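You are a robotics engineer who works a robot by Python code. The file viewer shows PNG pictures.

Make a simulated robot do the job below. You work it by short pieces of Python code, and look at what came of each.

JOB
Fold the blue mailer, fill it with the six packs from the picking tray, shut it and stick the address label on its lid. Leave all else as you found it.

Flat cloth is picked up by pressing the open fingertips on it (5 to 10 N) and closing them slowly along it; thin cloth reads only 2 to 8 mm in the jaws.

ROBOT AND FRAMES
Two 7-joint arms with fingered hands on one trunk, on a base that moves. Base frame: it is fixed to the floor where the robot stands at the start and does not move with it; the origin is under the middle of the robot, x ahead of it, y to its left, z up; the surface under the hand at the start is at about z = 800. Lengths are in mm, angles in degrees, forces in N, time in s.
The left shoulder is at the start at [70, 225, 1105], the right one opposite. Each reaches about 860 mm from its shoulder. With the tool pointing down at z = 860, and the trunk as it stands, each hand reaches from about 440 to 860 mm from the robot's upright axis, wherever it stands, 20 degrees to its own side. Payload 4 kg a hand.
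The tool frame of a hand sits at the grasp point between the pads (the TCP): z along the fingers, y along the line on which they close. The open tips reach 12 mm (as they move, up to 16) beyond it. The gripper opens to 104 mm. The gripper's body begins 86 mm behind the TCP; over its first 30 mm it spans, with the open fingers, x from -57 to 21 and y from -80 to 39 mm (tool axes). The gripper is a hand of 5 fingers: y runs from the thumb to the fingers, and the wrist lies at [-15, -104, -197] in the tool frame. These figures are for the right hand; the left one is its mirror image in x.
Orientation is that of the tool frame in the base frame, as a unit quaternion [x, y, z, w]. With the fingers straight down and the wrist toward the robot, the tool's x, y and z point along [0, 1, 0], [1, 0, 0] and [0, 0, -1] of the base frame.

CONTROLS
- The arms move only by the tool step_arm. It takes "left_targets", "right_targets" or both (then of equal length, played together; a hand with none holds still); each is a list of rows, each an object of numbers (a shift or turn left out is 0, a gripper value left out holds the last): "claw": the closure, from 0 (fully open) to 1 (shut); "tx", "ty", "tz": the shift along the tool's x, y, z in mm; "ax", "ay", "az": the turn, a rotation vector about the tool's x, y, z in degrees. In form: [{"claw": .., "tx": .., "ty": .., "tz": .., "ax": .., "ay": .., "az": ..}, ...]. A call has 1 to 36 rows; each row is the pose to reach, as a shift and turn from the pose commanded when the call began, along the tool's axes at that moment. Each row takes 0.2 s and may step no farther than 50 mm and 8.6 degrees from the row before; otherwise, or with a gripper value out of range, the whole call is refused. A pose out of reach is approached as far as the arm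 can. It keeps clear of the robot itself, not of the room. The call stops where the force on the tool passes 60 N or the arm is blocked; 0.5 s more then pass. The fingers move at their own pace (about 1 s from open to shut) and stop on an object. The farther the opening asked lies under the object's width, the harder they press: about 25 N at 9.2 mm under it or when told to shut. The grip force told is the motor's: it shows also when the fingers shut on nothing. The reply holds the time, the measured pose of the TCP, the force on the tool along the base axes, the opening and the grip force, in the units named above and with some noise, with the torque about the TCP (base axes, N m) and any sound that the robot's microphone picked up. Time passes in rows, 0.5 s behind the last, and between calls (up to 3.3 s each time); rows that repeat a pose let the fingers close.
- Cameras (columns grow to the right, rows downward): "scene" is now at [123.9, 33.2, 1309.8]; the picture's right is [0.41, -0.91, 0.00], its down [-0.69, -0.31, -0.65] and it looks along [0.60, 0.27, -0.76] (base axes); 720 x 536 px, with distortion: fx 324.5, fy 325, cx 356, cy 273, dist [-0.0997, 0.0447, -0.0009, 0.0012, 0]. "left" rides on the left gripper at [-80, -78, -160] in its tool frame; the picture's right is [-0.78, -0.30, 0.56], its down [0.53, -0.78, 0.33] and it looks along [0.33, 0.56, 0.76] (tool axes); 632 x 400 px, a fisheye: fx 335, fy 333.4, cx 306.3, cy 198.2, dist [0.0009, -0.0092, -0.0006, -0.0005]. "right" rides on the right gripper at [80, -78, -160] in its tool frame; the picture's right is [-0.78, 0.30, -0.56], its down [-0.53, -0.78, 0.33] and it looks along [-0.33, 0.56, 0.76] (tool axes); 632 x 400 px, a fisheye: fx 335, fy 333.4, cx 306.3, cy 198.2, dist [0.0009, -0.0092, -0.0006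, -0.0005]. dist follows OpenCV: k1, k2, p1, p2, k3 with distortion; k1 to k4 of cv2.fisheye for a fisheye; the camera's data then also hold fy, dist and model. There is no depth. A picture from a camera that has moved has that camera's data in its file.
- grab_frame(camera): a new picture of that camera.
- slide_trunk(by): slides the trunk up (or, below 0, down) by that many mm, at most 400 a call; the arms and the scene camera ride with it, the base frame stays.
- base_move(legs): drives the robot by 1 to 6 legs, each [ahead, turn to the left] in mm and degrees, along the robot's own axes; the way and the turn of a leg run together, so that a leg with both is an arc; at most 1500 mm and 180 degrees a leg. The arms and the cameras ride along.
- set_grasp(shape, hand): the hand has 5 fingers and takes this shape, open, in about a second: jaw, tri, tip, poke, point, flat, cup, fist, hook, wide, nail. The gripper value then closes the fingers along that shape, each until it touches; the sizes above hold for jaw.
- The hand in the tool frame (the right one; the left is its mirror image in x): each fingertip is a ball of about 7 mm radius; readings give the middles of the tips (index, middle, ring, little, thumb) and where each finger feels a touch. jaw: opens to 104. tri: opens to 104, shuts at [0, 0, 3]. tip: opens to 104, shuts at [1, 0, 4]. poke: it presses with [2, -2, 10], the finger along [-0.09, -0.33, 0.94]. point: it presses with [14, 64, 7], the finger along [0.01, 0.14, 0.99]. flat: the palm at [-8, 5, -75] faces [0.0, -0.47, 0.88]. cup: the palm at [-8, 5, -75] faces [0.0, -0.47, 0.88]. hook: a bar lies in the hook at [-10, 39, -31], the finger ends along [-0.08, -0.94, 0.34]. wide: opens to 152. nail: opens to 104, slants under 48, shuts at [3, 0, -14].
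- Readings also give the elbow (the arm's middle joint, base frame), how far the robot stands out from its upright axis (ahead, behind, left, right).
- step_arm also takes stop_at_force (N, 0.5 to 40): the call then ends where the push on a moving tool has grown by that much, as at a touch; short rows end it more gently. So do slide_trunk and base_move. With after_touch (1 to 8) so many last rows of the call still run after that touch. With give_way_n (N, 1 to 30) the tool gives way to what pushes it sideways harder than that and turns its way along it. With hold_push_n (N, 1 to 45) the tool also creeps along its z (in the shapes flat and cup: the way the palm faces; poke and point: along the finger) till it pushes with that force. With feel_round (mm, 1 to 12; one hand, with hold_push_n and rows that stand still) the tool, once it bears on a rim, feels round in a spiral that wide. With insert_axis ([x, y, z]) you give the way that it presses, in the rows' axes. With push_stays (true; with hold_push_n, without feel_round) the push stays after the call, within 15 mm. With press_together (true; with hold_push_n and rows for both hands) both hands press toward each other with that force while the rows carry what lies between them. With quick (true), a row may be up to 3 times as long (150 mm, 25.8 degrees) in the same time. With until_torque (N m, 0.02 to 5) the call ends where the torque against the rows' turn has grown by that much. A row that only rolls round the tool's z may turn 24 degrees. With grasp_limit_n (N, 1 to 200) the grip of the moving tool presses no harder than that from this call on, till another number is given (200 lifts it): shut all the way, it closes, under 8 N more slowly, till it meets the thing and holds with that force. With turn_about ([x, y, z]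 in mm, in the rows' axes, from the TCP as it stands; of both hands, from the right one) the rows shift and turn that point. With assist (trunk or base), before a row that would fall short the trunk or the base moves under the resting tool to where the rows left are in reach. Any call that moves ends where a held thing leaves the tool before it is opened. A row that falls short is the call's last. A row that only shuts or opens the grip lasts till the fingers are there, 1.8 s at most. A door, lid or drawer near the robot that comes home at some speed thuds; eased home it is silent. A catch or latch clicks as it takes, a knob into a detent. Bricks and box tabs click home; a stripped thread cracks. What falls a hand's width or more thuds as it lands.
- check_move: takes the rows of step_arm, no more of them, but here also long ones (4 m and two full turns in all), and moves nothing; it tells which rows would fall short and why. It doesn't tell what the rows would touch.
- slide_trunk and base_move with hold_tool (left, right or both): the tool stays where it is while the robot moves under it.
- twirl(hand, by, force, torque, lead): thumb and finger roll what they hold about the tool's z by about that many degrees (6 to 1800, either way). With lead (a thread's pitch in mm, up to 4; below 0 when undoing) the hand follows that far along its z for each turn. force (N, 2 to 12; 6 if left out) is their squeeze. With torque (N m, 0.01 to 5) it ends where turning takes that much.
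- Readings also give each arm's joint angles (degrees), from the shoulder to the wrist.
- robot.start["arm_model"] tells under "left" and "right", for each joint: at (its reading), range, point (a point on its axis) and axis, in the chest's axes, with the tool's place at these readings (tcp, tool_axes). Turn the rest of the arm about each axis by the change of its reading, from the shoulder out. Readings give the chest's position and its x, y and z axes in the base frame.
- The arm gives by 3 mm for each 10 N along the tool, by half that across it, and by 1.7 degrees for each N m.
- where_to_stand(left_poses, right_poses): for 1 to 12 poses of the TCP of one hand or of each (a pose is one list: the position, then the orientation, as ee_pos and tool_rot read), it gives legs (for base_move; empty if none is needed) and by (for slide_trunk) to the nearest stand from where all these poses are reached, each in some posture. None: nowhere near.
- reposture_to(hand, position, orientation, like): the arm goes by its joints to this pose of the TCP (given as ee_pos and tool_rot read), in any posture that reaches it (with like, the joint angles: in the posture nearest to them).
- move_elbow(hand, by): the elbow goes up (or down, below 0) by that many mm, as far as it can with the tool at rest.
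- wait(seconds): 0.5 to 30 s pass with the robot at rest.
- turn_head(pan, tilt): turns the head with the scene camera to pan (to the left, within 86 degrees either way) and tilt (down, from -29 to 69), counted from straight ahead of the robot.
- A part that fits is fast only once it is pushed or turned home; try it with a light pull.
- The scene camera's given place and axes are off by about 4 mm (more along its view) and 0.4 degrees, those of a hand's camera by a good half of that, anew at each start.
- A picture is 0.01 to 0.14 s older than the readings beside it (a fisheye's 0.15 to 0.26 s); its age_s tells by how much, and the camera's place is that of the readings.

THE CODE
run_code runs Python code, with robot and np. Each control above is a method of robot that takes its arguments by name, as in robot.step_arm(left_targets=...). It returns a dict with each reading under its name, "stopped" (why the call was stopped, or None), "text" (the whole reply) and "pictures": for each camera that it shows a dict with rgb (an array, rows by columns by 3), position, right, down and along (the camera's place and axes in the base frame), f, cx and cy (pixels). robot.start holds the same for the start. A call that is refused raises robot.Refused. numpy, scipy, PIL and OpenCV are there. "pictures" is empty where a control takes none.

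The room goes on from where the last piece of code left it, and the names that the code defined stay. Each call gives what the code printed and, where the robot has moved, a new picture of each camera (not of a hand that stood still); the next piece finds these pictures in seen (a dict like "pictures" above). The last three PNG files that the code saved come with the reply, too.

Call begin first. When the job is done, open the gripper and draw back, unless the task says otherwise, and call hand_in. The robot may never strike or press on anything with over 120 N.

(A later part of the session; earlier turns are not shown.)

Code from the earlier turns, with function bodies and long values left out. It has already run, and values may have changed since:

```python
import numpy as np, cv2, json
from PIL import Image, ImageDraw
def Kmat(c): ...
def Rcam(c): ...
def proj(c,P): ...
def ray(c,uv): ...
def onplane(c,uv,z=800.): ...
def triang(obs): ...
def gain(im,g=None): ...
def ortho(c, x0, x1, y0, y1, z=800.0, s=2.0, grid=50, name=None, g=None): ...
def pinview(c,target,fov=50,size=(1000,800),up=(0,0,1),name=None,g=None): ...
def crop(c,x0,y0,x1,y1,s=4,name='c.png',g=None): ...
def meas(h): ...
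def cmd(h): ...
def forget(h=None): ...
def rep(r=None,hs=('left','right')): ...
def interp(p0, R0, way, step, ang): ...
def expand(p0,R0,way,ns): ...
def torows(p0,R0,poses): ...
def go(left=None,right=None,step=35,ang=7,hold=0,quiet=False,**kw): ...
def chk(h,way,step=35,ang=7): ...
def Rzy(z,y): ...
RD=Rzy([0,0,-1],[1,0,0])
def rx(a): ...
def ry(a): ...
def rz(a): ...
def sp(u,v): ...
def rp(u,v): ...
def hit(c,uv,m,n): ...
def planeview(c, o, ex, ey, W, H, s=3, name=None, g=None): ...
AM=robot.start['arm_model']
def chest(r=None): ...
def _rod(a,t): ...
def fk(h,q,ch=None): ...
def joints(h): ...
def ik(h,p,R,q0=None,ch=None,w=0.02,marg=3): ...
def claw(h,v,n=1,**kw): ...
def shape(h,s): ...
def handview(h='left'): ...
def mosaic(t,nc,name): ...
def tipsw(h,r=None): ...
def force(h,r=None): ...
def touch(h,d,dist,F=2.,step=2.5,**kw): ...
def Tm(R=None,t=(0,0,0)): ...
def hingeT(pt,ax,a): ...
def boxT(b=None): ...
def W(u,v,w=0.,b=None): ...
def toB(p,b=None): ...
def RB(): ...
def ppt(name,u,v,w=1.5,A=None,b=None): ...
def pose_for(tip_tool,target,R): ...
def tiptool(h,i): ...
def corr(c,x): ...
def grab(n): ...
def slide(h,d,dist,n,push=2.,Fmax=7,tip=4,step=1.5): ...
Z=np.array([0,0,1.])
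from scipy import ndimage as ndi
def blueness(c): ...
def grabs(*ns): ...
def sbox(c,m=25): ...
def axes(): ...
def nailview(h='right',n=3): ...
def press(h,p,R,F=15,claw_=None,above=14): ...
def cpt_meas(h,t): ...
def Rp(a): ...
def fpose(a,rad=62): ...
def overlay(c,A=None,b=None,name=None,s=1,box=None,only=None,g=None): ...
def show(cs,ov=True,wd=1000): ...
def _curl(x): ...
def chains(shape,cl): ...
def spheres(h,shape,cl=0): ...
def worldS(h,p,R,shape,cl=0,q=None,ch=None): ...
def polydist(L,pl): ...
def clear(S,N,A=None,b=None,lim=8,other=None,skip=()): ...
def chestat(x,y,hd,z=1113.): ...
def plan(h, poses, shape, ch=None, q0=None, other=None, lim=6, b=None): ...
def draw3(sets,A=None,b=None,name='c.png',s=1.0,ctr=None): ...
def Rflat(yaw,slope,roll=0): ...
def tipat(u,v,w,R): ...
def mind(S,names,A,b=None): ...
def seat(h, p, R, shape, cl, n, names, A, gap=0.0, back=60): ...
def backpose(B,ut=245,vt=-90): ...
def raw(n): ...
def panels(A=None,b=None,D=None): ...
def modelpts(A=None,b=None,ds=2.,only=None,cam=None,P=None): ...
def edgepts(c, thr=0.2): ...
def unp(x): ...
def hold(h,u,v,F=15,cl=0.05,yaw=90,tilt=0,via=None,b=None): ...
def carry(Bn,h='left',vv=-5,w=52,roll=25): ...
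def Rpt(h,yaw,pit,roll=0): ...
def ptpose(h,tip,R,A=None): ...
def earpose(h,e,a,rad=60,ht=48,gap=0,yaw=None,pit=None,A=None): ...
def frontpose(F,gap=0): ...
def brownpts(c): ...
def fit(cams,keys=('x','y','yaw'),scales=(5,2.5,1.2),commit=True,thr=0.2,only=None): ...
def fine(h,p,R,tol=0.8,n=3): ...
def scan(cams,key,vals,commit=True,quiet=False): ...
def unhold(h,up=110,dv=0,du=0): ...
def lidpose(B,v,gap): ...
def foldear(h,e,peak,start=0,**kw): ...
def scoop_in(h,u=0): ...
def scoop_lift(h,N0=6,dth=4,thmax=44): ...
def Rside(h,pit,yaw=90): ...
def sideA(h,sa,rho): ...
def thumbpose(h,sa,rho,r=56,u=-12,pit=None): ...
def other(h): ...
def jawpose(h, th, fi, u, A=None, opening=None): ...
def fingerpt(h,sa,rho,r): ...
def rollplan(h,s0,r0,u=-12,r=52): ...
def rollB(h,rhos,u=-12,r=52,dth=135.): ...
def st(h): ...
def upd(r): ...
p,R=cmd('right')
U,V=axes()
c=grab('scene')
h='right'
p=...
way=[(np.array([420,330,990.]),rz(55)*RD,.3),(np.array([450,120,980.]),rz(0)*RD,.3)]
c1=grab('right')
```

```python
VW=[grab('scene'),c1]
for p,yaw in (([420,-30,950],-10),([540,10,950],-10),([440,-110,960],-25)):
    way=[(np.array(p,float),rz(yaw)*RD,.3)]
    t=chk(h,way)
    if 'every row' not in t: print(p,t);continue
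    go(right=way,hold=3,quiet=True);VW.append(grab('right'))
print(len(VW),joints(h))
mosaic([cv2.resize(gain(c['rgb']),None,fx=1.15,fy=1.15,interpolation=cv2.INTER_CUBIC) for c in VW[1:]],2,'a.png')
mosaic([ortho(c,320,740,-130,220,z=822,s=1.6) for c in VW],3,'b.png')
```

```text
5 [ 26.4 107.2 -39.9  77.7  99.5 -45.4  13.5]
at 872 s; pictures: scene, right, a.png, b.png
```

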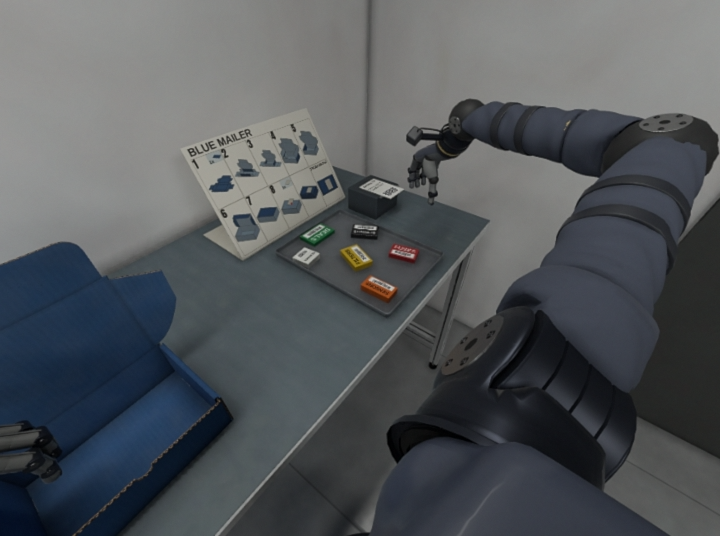

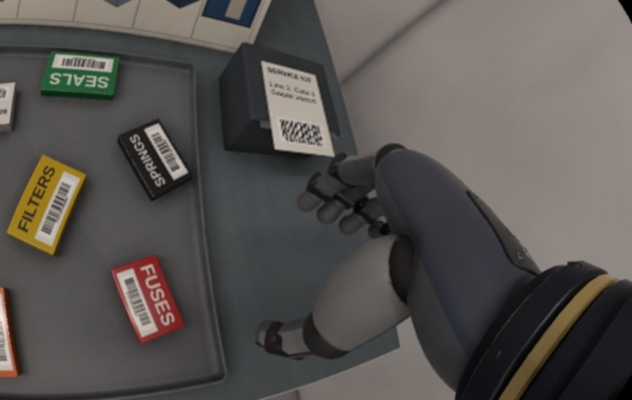

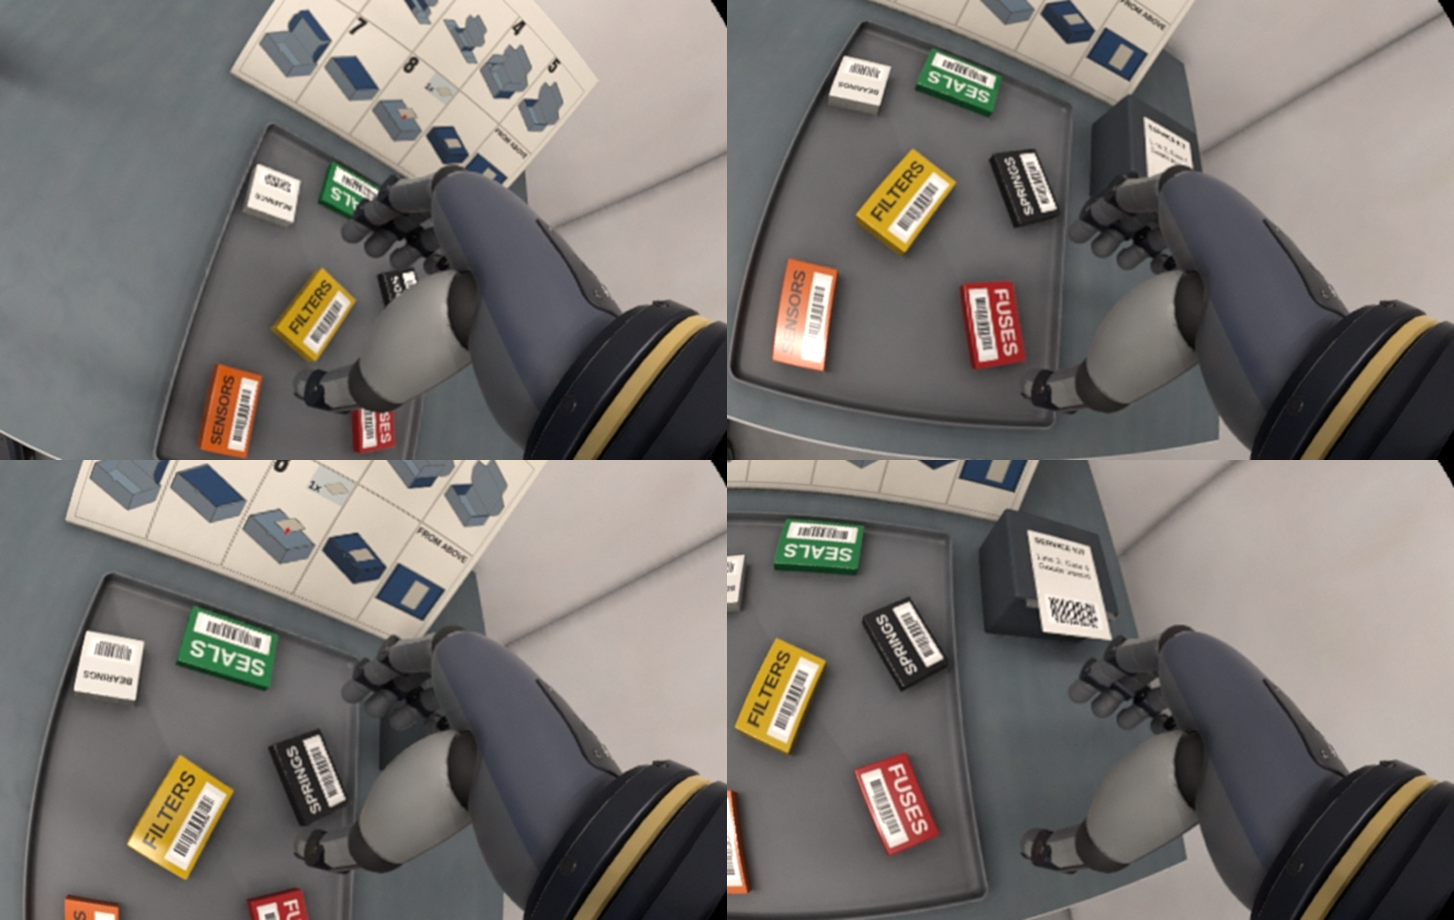

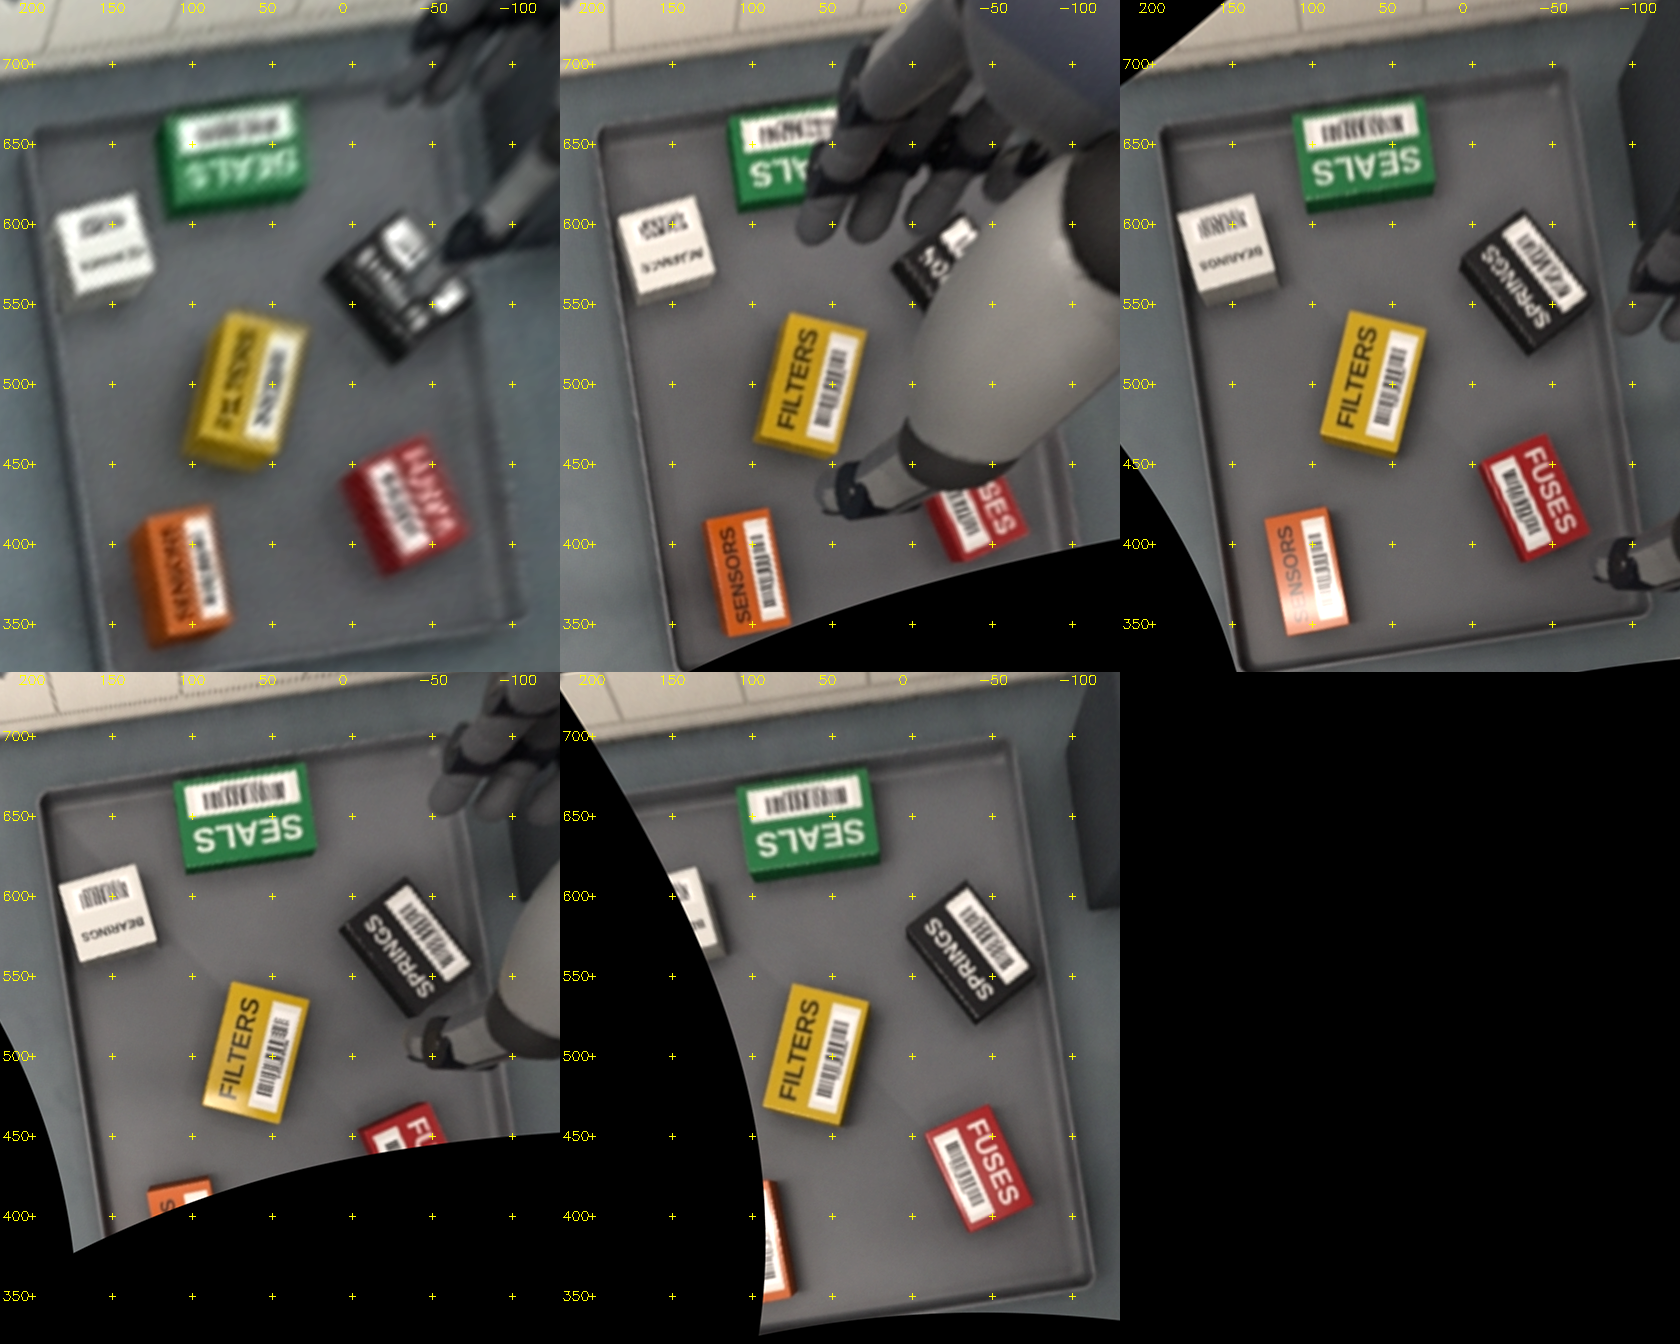

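```python
PK={'sensors':dict(x=383,y=103,ang=10,L=74,W=39),'fuses':dict(x=429,y=-40,ang=24,L=67,W=43),'filters':dict(x=502,y=60,ang=-13,L=79,W=49),
    'springs':dict(x=567,y=-37,ang=37,L=70,W=46),'bearings':dict(x=590,y=153,ang=13,L=50,W=50),'seals':dict(x=650,y=67,ang=98,L=82,W=54)}
vis={'sensors':[0,1,2],'fuses':[0,2,4],'filters':[0,1,2,3,4],'springs':[2,3,4],'bearings':[0,1,2,3],'seals':[0,2,3,4]}
def samp(c,P,sig=0.6):
    g=cv2.GaussianBlur(c['rgb'].astype(np.float32),(0,0),sig);uv=proj(c,P)
    return np.stack([ndi.map_coordinates(g[...,k],[uv[:,1],uv[:,0]],order=1,mode='nearest') for k in range(3)],1)
def rectpts(k,a,b,z):
    R=rz(k['ang']).as_matrix();return np.array([k['x'],k['y'],z])+np.outer(a,R[:,0])+np.outer(b,R[:,1])
for n,k in PK.items():
    a,b=np.meshgrid(np.arange(-k['L']/2+3,k['L']/2-3,1),np.arange(-k['W']/2+3,k['W']/2-3,1));a=a.ravel();b=b.ravel()
    sc=[];zs=np.arange(810,838,.5)
    for z in zs:
        S=[samp(VW[i],rectpts(k,a,b,z)).mean(1) for i in vis[n]];S=[(s-s.mean())/s.std() for s in S]
        sc.append([np.mean([(S[i]*S[j]).mean() for i in range(len(S)) for j in range(i)])]+[np.mean([(S[i]*S[j]).mean() for i in range(len(S)) for j in range(i) if vis[n][j]>0])])
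    sc=np.array(sc);k['z']=zs[sc[:,1].argmax()]
    print(n,zs[sc.argmax(0)],np.round(sc.max(0),2).tolist())
```

```text
sensors [824. 825.] [0.7400000095367432, 0.6700000166893005]
fuses [819.5 816.5] [0.7799999713897705, 0.9100000262260437]
filters [821.  820.5] [0.8700000047683716, 0.8700000047683716]
springs [819. 819.] [0.8799999952316284, 0.8799999952316284]
bearings [820.5 820.5] [0.8500000238418579, 0.8299999833106995]
seals [816.  815.5] [0.8600000143051147, 0.8799999952316284]
at 872 s; pictures: none, as the robot has not moved
```

```python
from scipy.optimize import minimize
def edgescore(k,cams):
    s=0
    for c in cams:
        g=c.setdefault('_g',cv2.GaussianBlur(c['rgb'].astype(np.float32),(0,0),.7))
        t=np.linspace(-.42,.42,25);o=np.ones(25)
        for a,b,na,nb in ((t*k['L'],o*k['W']/2,0,1),(t*k['L'],-o*k['W']/2,0,-1),(o*k['L']/2,t*k['W'],1,0),(-o*k['L']/2,t*k['W'],-1,0)):
            v=[]
            for d in (-.8,.8):
                uv=proj(c,rectpts(k,a+na*d,b+nb*d,k['z']));v.append(np.stack([ndi.map_coordinates(g[...,j],[uv[:,1],uv[:,0]],order=1,mode='nearest') for j in range(3)],1).mean(0))
            s+=np.linalg.norm(v[0]-v[1])
    return s
for n,k in PK.items():
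    ks=['x','y','ang','L','W'];cams=[VW[i] for i in vis[n] if i>0]
    r=minimize(lambda x:-edgescore({**k,**dict(zip(ks,x))},cams),[k[j] for j in ks],method='Nelder-Mead',options=dict(initial_simplex=np.array([k[j] for j in ks],float)+np.vstack([np.zeros(5),np.eye(5)*1.0]),xatol=.05,fatol=.05))
    k.update({j:round(float(v),1) for j,v in zip(ks,r.x)});print(n,k)
def cub(k,z0=802.5):
    a=np.array([1,1,-1,-1])*k['L']/2;b=np.array([1,-1,-1,1])*k['W']/2
    return rectpts(k,a,b,k['z']),rectpts(k,a,b,z0)
def packov(c,k,s=5,m=14,z0=802.5):
    T,B=cub(k,z0);uv=proj(c,np.vstack([T,B]));x0,y0=np.maximum(uv.min(0)-m,0).astype(int);x1,y1=(uv.max(0)+m).astype(int)
    im=gain(c['rgb'])[y0:y1,x0:x1];s=min(270/im.shape[0],270/im.shape[1])
    im=np.ascontiguousarray(cv2.resize(im,None,fx=s,fy=s,interpolation=cv2.INTER_CUBIC));q=(uv-[x0,y0]+.5)*s-.5
    for i,(u,v) in enumerate(q): cv2.circle(im,(int(round(u)),int(round(v))),2,(0,255,255) if i<4 else (255,0,255),-1)
    out=np.zeros((272,272,3),np.uint8);out[:im.shape[0],:im.shape[1]]=im;return out
mosaic([packov(VW[i],k) for i in (0,2) for k in PK.values()]+[packov(VW[4 if n not in('sensors','bearings') else 1],k) for n,k in PK.items()],6,'a.png')
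```

```text
sensors {'x': 382.4, 'y': 103.1, 'ang': 11.5, 'L': 73.6, 'W': 38.7, 'z': np.float64(825.0)}
fuses {'x': 429.1, 'y': -39.7, 'ang': 24.8, 'L': 69.8, 'W': 38.7, 'z': np.float64(816.5)}
filters {'x': 501.9, 'y': 60.5, 'ang': -13.8, 'L': 79.8, 'W': 49.8, 'z': np.float64(820.5)}
springs {'x': 565.6, 'y': -38.1, 'ang': 38.6, 'L': 69.0, 'W': 47.3, 'z': np.float64(819.0)}
bearings {'x': 589.4, 'y': 153.3, 'ang': 15.8, 'L': 50.1, 'W': 50.1, 'z': np.float64(820.5)}
seals {'x': 651.5, 'y': 66.3, 'ang': 98.3, 'L': 84.3, 'W': 52.1, 'z': np.float64(815.5)}
at 872 s; pictures: a.png
```

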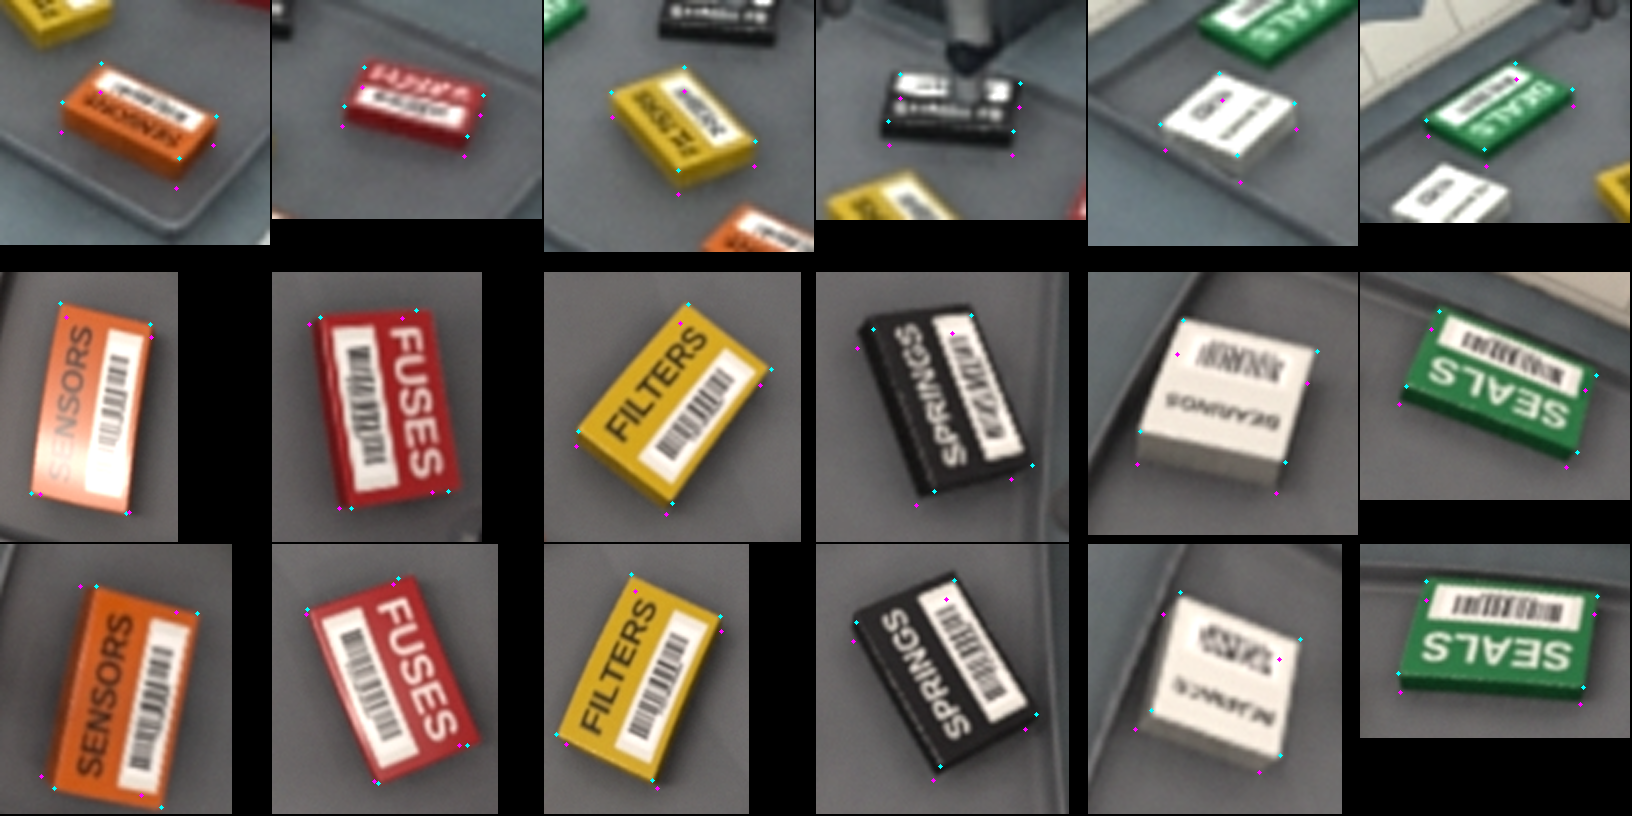

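```python
PK['fuses'].update(x=430.3,y=-42.4,W=44.5);PK['springs'].update(x=566.3,y=-37.2,L=70,W=48)
LAB0=VW[4]
p,R=cmd('left');U,V=axes()
way=[(p+V*150-U*40+Z*20,R,.35)];plan('left',way,'jaw');print(chk('left',way))
go(left=way,quiet=True)
shape('right','tri')
for cl in (.08,.3,.5):
    r=claw('right',cl,n=3);print(r['right_gripper_width'],np.array(r['right_fingertips']).tolist())
q=joints('right')
for n,yaw in (('filters',-13.8),('seals',-81.7),('seals',8.3),('springs',38.6),('springs',-51.4),('sensors',11.5),('fuses',24.8),('bearings',15.8)):
    k=PK[n];R=rz(yaw)*RD
    print(n,yaw,[ (np.round(a).astype(int).tolist(),round(e)) for a,e in [ik('right',np.array([k['x'],k['y'],z]),R) for z in (815,930)]])
for v in (-58,0,58):
    plan('right',[(W(0,v,150),RB()*RD,.1),(W(0,v,14),RB()*RD,.1)],'tri',other=other('left') if 0 else other('right'),lim=20)
```

```text
[276, 859, 974] [56, 76, -41, 121, 117, -80, -43]  
every row is in reach
left fingertips at the last pose, as now bent (base frame): [[278.0, 819.0, 962.0], [294.0, 821.0, 963.0], [311.0, 825.0, 965.0], [325.0, 827.0, 978.0], [267.0, 901.0, 963.0]]
95.4 [[8.7, 51.3, 5.4], [-8.3, 54.7, 3.6], [-24.9, -6.8, -54.9], [-36.7, -8.2, -62.5], [-0.3, -56.1, 3.2]]
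71.8 [[9.2, 43.3, 3.4], [-8.8, 43.2, 3.1], [-24.9, -6.8, -54.9], [-36.7, -8.2, -61.8], [-0.2, -44.2, 2.9]]
51.2 [[9.8, 33.1, 3.4], [-9.5, 33.4, 3.6], [-24.9, -6.8, -54.9], [-36.9, -7.7, -60.3], [-0.3, -34.4, 3.4]]
filters -13.8 [([26, 88, -41, 94, 63, -43, 41], 0), ([32, 92, -31, 97, 73, -58, 33], 0)]
seals -81.7 [([-63, 144, 7, 66, 102, -45, 111], 53), ([84, 43, -68, 40, 36, -93, 82], 0)]
seals 8.3 [([61, 56, -51, 43, 82, -53, -22], 0), ([73, 58, -51, 48, 77, -66, -17], 0)]
springs 38.6 [([71, 54, -44, 7, 96, -76, -86], 10), ([88, 55, -43, 8, 82, -86, -80], 5)]
springs -51.4 [([48, 69, -47, 66, 45, -65, 59], 0), ([-41, 131, -5, 69, 107, -36, 63], 0)]
sensors 11.5 [([24, 110, -61, 114, 86, -14, 11], 0), ([39, 119, -56, 116, 106, -32, -2], 0)]
fuses 24.8 [([32, 96, -59, 70, 142, -45, -66], 0), ([42, 101, -51, 73, 129, -58, -53], 0)]
bearings 15.8 [([47, 67, -48, 77, 77, -52, -4], 0), ([59, 69, -45, 80, 78, -67, -2], 0)]
[412, 578, 950] [73, 25, -65, 122, 46, -107, 75]  
[412, 578, 814] [60, 29, -78, 119, 29, -93, 78]  base:idx2=12 base:idx3=0 base:mid2=15 base:mid3=0 base:thb2=19 base:thb3=1 F:thb3=19 B:mid1=15 B:mid2=13 B:mid3=13 eFR:lit2=19 eFR:lit3=19 eBR:lit1=16 eBR:lit2=17 eBR:lit3=19 sR:lit1=19 pR:lit1=14 pR:lit3=17 pR:palm=19 iR:lit1=12 iR:lit2=14 iR:lit3=14 iR:palm=19 table:idx2=15 table:idx3=4 table:mid2=18 table:mid3=3 table:thb3=4
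[401, 635, 950] [75, 15, -69, 116, 44, -109, 80]  
[401, 635, 814] [63, 19, -82, 113, 29, -96, 83]  base:idx2=12 base:idx3=0 base:mid2=15 base:mid3=0 base:thb2=19 base:thb3=1 F:thb3=19 B:mid1=15 B:mid2=13 B:mid3=13 table:idx2=15 table:idx3=4 table:mid2=18 table:mid3=3 table:thb3=4
[391, 692, 950] [77, 6, -72, 108, 43, -109, 82]  
[391, 692, 814] [66, 9, -84, 105, 30, -97, 86]  base:idx2=12 base:idx3=0 base:mid2=15 base:mid3=0 base:thb2=19 base:thb3=1 F:thb3=19 B:mid1=15 B:mid2=13 B:mid3=13 table:idx2=15 table:idx3=4 table:mid2=18 table:mid3=3 table:thb3=4 OTHER:cam-mid2=23
at 879 s; pictures: scene, right, left
```

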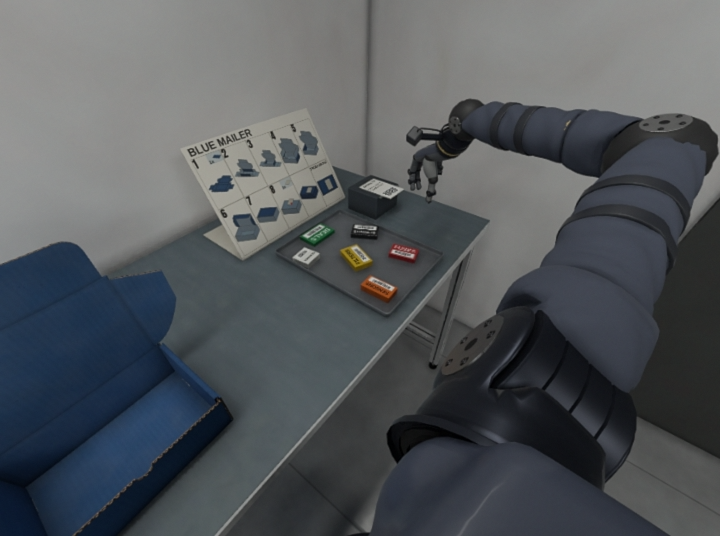

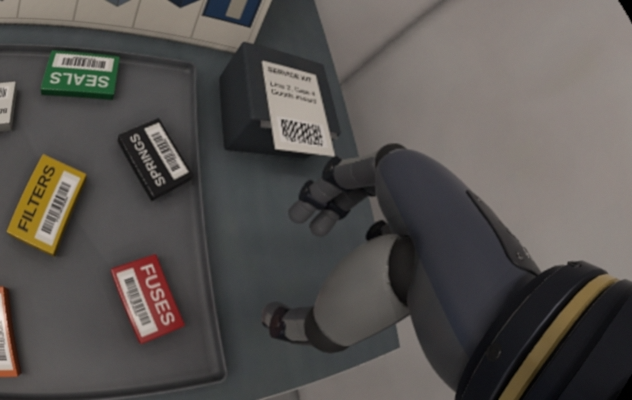

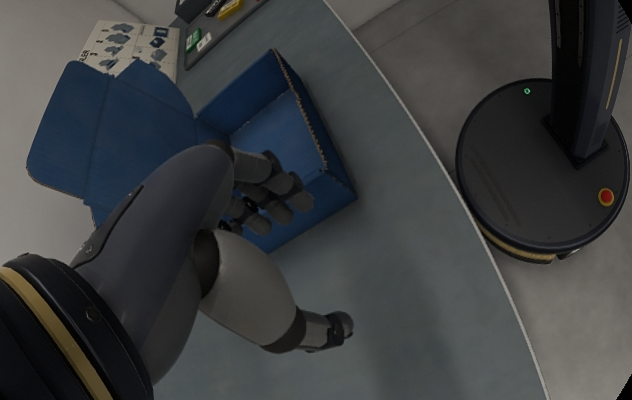

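```python
def pkpose(n,yaw=None,z=815):
    k=PK[n];yaw=k['ang'] if yaw is None else yaw
    return np.array([k['x'],k['y'],z]),rz(yaw)*RD
def tobox(v,u=0,yaw=0):
    R=RB()*rz(yaw)*RD
    return [(np.array([440,330,965.]),rz(10)*RD),(W(-15,-120,165),R),(W(u,v,150),R)]
p,R=pkpose('filters')
for v in (-58,0,58):
    way=[(p+Z*110,R),(p,R),(p+Z*130,R)]+tobox(v)+[(W(0,v,14),RB()*RD)]
    print(v,chk('right',way)[:400])
for n,yaw in (('seals',-81.7),('seals',8.3),('springs',38.6),('springs',-51.4),('sensors',11.5),('fuses',24.8),('bearings',15.8)):
    p,R=pkpose(n,yaw);print(n,yaw,chk('right',[(p+Z*110,R),(p,R)])[:300].split('right fingertips')[0])
```

```text
-58 every row is in reach
right fingertips at the last pose, as now bent (base frame): [[443.0, 593.0, 808.0], [447.0, 576.0, 808.0], [411.0, 553.0, 867.0], [412.0, 541.0, 873.0], [379.0, 572.0, 809.0]]
0 every row is in reach
right fingertips at the last pose, as now bent (base frame): [[433.0, 650.0, 808.0], [436.0, 633.0, 808.0], [400.0, 610.0, 867.0], [401.0, 598.0, 873.0], [368.0, 629.0, 809.0]]
58 every row is in reach
right fingertips at the last pose, as now bent (base frame): [[422.0, 707.0, 807.0], [425.0, 690.0, 808.0], [389.0, 667.0, 867.0], [390.0, 655.0, 873.0], [358.0, 686.0, 809.0]]
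seals -81.7 every row is in reach

seals 8.3 every row is in reach

springs 38.6 right hand would fall short: row 1, 2 (row 1: the arm is stretched; short by 8.0 mm and 3.0 degrees; no clear posture reaches the last pose from here; it does with the base 100.0 mm ahead and 0.0 to the left and the trunk moved by -150.0; it does with the tool turned by [-23.0, -19.0, 0.0] degrees a
springs -51.4 every row is in reach

sensors 11.5 every row is in reach

fuses 24.8 every row is in reach

bearings 15.8 every row is in reach
at 879 s; pictures: scene
```

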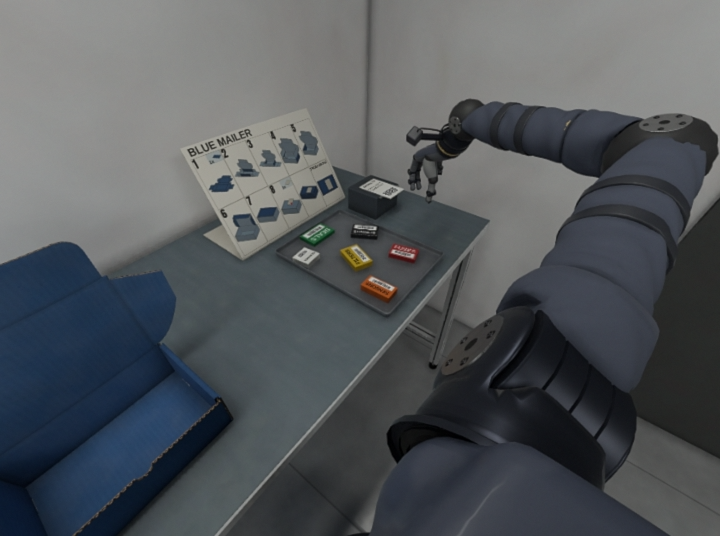

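```python
def approach(n,yaw=None,op=None,lean=0,dx=0,dy=0,via=()):
    k=PK[n];p,R=pkpose(n,yaw);R=R*ry(lean);p=p+R.apply([dx,dy,0]);p[2]=815
    op=op or k['L']+16;cl=max(0,1-op/104)
    top=np.r_[p[:2],k['z']+22]
    go(right=list(via)+[(np.r_[p[:2],925],R,cl),(top,R,cl)],hold=2,step=30,quiet=True)
    e=fine('right',top,R);print('err',e,'tips',tipsw('right')[[0,1,4]].ravel())
    return p,R
p,R=approach('filters')
c=grab('right');Image.fromarray(packov(c,PK['filters'],m=50)).resize((816,816)).save('a.png')
```

```text
err [-0.6 -1.   0.8] tips [553.6  57.2 836.4 554.1  39.8 837.2 448.1  74.7 838.4]
at 883 s; pictures: scene, right, a.png
```

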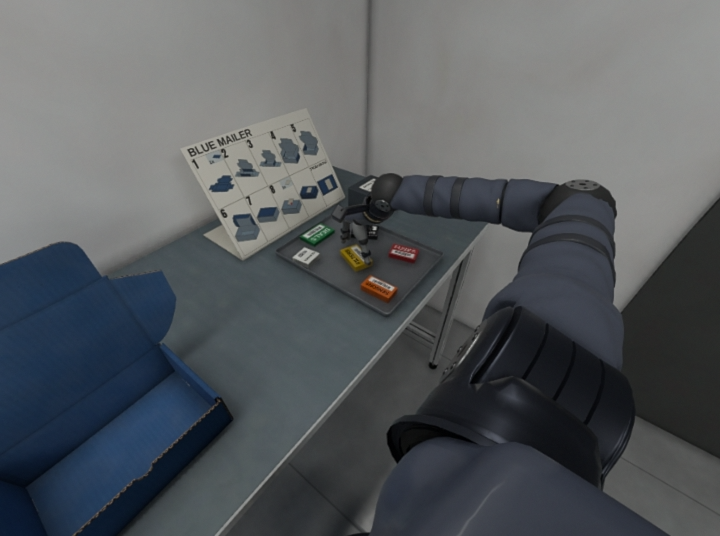

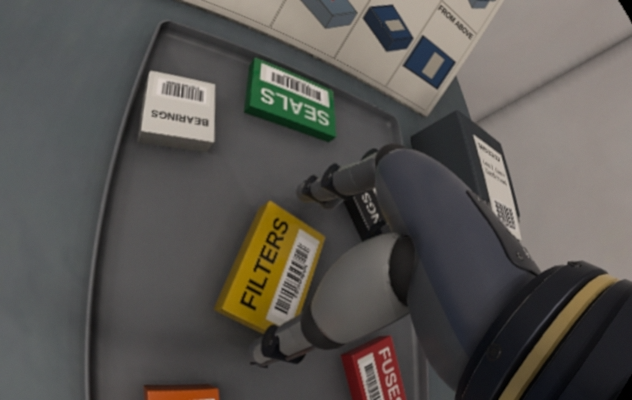

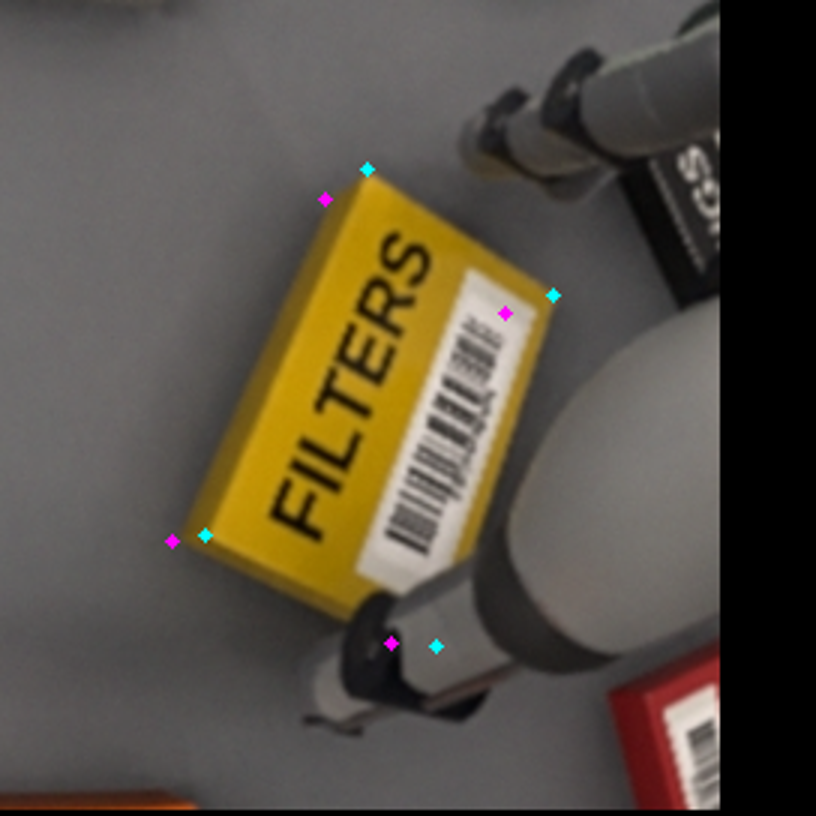

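```python
def grip(n,lim=10,up=0.6,dist=45):
    h='right';p0,R=cmd(h)
    r=go(right=[(p0-Z*dist,R)],step=2.5,stop_at_force=2,quiet=True)
    zt=tipsw(h)[[0,1,4],2];print('tips z',zt,r.get('right_touch'))
    p=meas(h)[0];go(right=[(p+Z*up,R)],hold=2,quiet=True);print('F',force(h),'z',meas(h)[0][2])
    return p
pf=grip('filters')
```

```text
t=886.3 stopped=stopped in row 13 (right hand): the force on the tool changed by as much as was asked; the commanded pose now lies on the row's line, as far along as the tool got
  right p=[503.   59.8 815.3] F=[0.2 0.2 1.5] w=96.3 g=0.1
  | right_touch: [-, [-11.2, 59.0, 12.2], -, -, -]
  | right joints allow a turn about the tool's z of: [160.0, -110.0]
  | stopped in row 13 (right hand): the force on the tool changed by as much as was asked; the commanded pose now lies on the row's line, as far along as the tool got
tips z [810.  811.8 811.9] [None, [-11.2, 59.0, 12.2], None, None, None]
F [-0.1  0.2  0.3] z 815.9
at 887 s; pictures: scene, right
```

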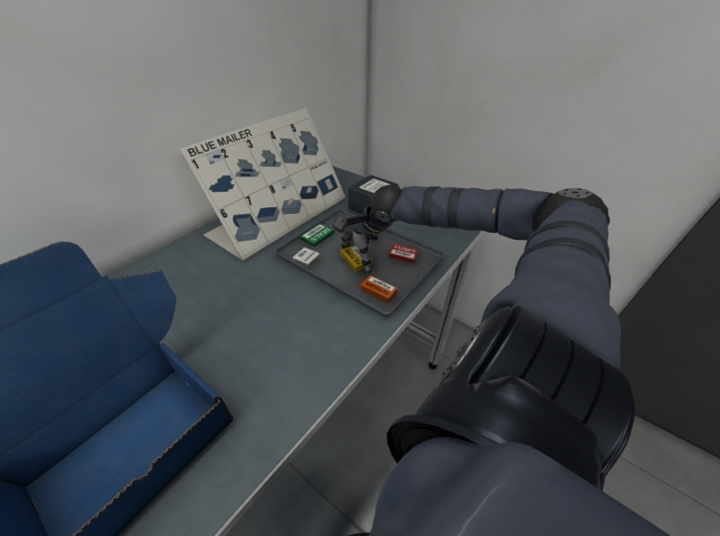

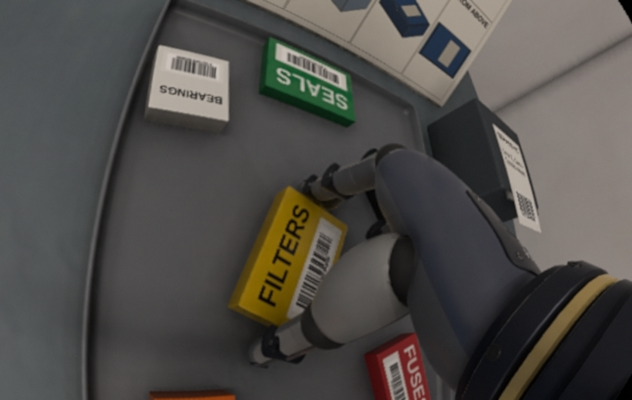

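```python
def closelift(n,lim=10,w=None):
    h='right';w=w or PK[n]['L']
    r=claw(h,1-(w-12)/104,n=4,grasp_limit_n=lim);print('w',r['right_gripper_width'],'g',r['right_gripper_force'],r.get('right_touch'),force(h))
    p,R=cmd(h);PK[n]['gz']=meas(h)[0][2]-804
    r=go(right=[(p+Z*30,R)],step=8,hold=3,quiet=True);print('w',r['right_gripper_width'],'g',r['right_gripper_force'],r.get('right_touch'),force(h))
closelift('filters')
```

```text
w 77.3 g 9.9 [[8.8, 40.6, 5.6], [-8.9, 41.3, 4.2], None, None, [-0.1, -39.3, 3.2]] [0.1 0.1 0.4]
w 78.3 g 9.5 [[8.9, 40.6, 4.9], [-8.2, 41.5, 4.0], None, None, [0.3, -38.7, 3.1]] [ 0.6  0.2 -0.1]
at 890 s; pictures: scene, right
```

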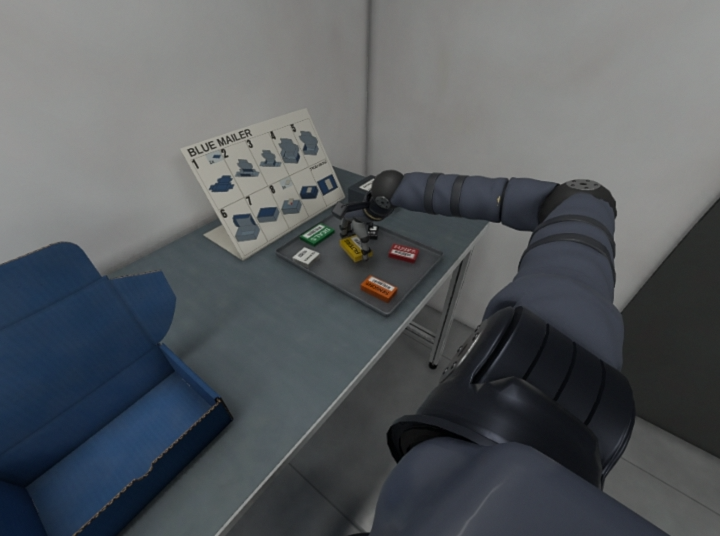

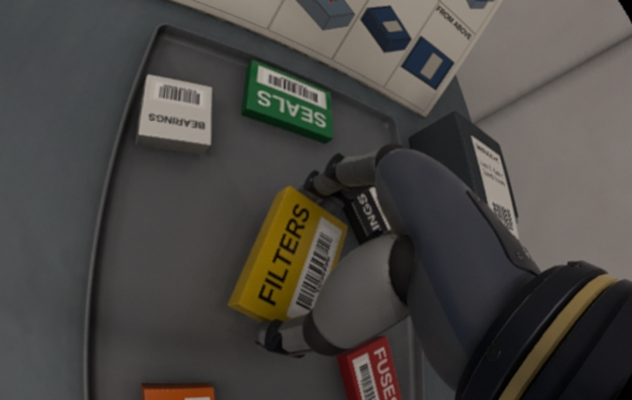

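```python
def carryto(v,u=3,yaw=0,lean=0):
    p,R=cmd('right');Rb=RB()*rz(yaw)*RD*ry(lean)
    way=[(np.r_[p[:2],940],R),(np.array([440,330,965.]),rz(10)*RD*ry(lean)),(W(-15,-120,160),Rb),(W(u,v,135),Rb)]
    t=chk('right',way)
    if 'every row' not in t: print(t);return False
    r=go(right=way,step=25,ang=5,hold=2,quiet=True);print('w',r['right_gripper_width'],'err',W(u,v,135)-meas('right')[0],joints('right'));return True
upd(robot.turn_head(pan=0,tilt=52))
carryto(58)
cs=grabs();show(cs)
```

```text
w 78.1 err [ 2.7  0.2 -1.7] [  85.7    8.2  -82.   107.8   50.9 -100.3   90.3]
at 899 s; pictures: scene, right, a.png, b.png
```

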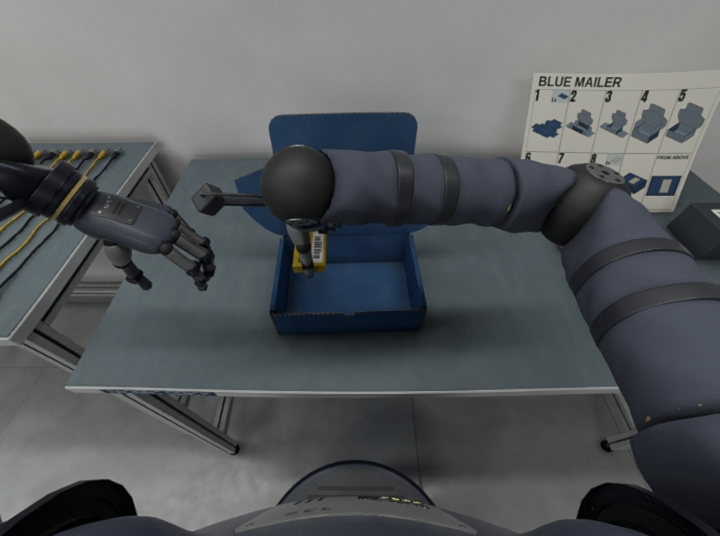

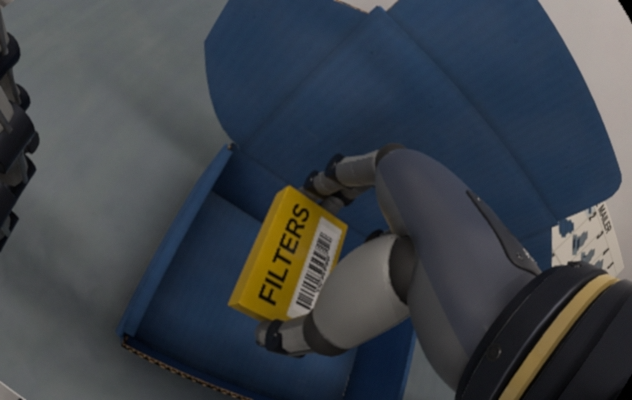

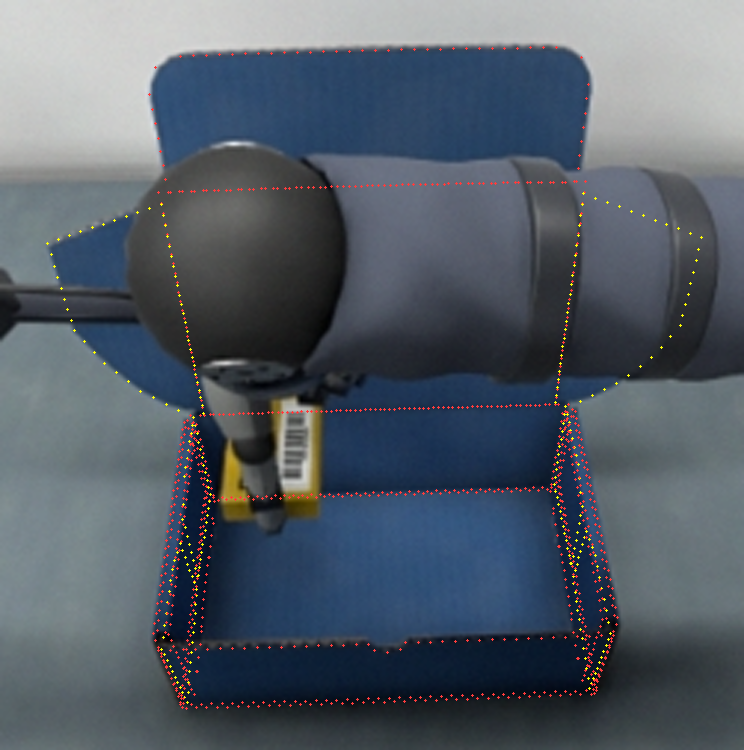

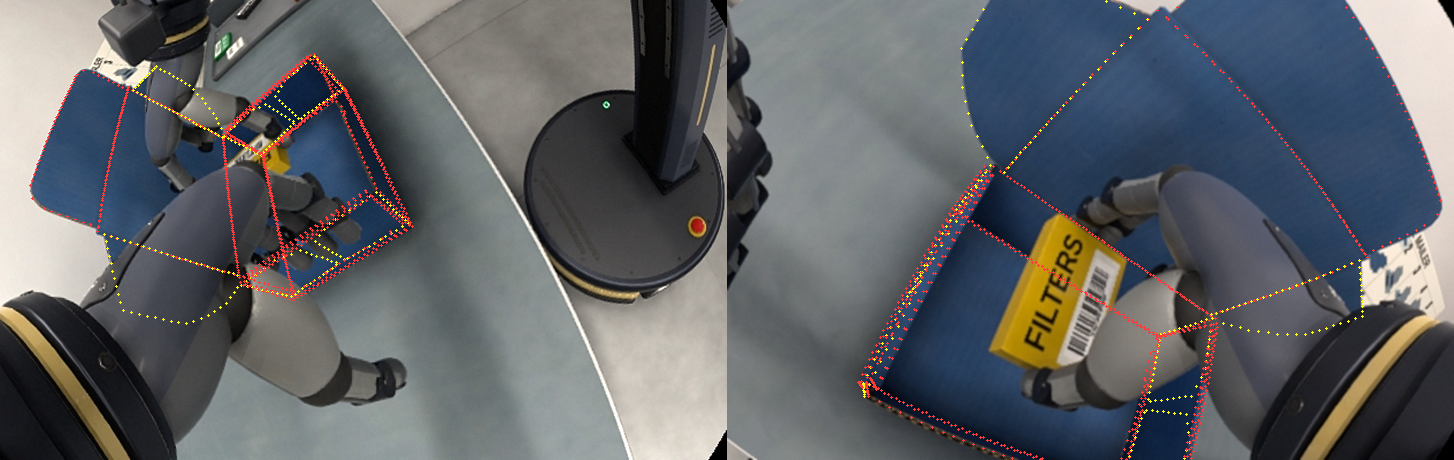

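```python
p,R=cmd('left');go(left=[(p+V*45+U*25,R)],quiet=True)
def place(n,v,u=3,base=3.,yaw=0,lean=0,w=None):
    h='right';Rb=RB()*rz(yaw)*RD*ry(lean);w=w or PK[n]['L'];zt=base+PK[n]['gz']
    tp=W(u,v,zt+12)
    go(right=[(tp,Rb)],step=15,hold=2,quiet=True);e=fine(h,tp,Rb,tol=1.2,n=2)
    p,R=cmd(h);r=go(right=[(p-Z*22,R)],step=2,stop_at_force=2,quiet=True)
    print('touch at',toB(meas(h)[0]),'expected w',zt,'w',r['right_gripper_width'])
    if not r['stopped']: return False
    r=claw(h,1-(w+9)/104,n=3);print(r['right_gripper_width'],r.get('right_touch'),force(h))
    p,R=cmd(h);go(right=[(p+Z*20,R),(W(u,v,135),R)],step=15,quiet=True);PK[n]['in']=(u,v,base);return True
place('filters',58)
```

```text
t=905.0 stopped=stopped in row 9 (right hand): the force on the tool changed by as much as was asked; the commanded pose now lies on the row's line, as far along as the tool got
  right p=[394.1 693.4 814.8] F=[ 0.1 -0.8  1.3] w=77.1 g=10.3
  | right_touch: [[8.8, 40.4, 4.3], [-9.4, 40.5, 4.5], -, -, [-0.5, -38.5, 4.0]]
  | right joints allow a turn about the tool's z of: [100.0, -230.0]
  | stopped in row 9 (right hand): the force on the tool changed by as much as was asked; the commanded pose now lies on the row's line, as far along as the tool got
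touch at [ 3.6 58.8 14.5] expected w 15.0 w 77.1
85.6 None [-0.1  0.1  0.4]
at 909 s; pictures: scene, right, left
```

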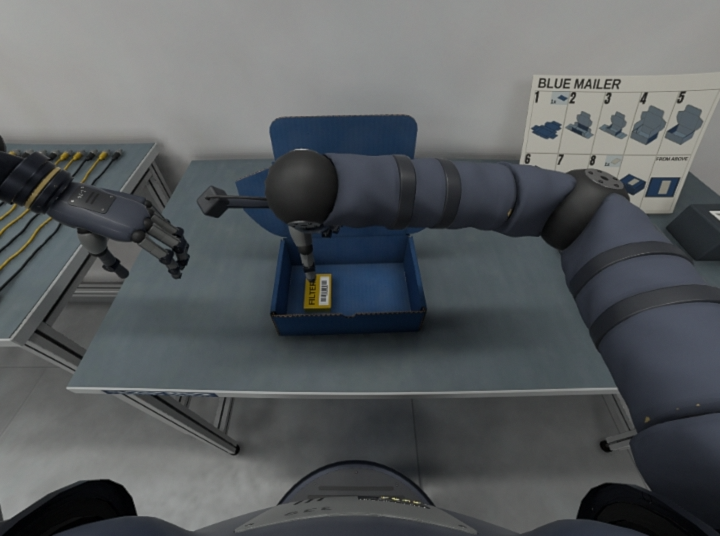

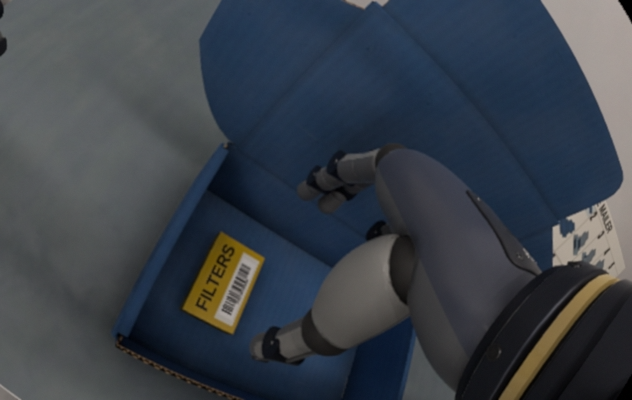

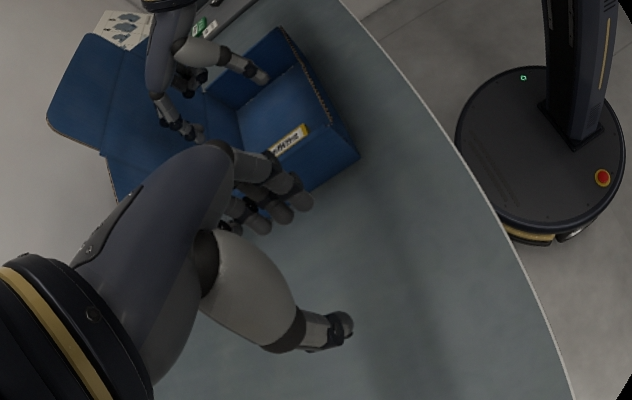

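```python
def back():
    R=cmd('right')[1]
    return [(W(-15,-120,160),R),(np.array([440,330,965.]),rz(0)*RD)]
p,R=pkpose('seals',-81.7);print(chk('right',back()+[(np.array([560,130,950.]),rz(-40)*RD),(p+Z*110,R),(p,R)])[:300])
p,R=approach('seals',-81.7,op=100,via=back()+[(np.array([560,130,950.]),rz(-40)*RD)]);print(joints('right'))
c=grab('right');Image.fromarray(packov(c,PK['seals'],m=50,z0=804)).resize((816,816)).save('a.png')
```

```text
every row is in reach
right fingertips at the last pose, as now bent (base frame): [[669.0, 17.0, 813.0], [652.0, 14.0, 813.0], [627.0, 69.0, 872.0], [616.0, 69.0, 879.0], [645.0, 118.0, 813.0]]
err [-0.9 -0.7 -0.8] tips [669.8  13.3 836.  652.3   9.4 834.9 644.5 124.6 835.9]
[ 77.   41.2 -74.6  36.5  41.7 -83.4  87. ]
at 918 s; pictures: scene, right, a.png
```

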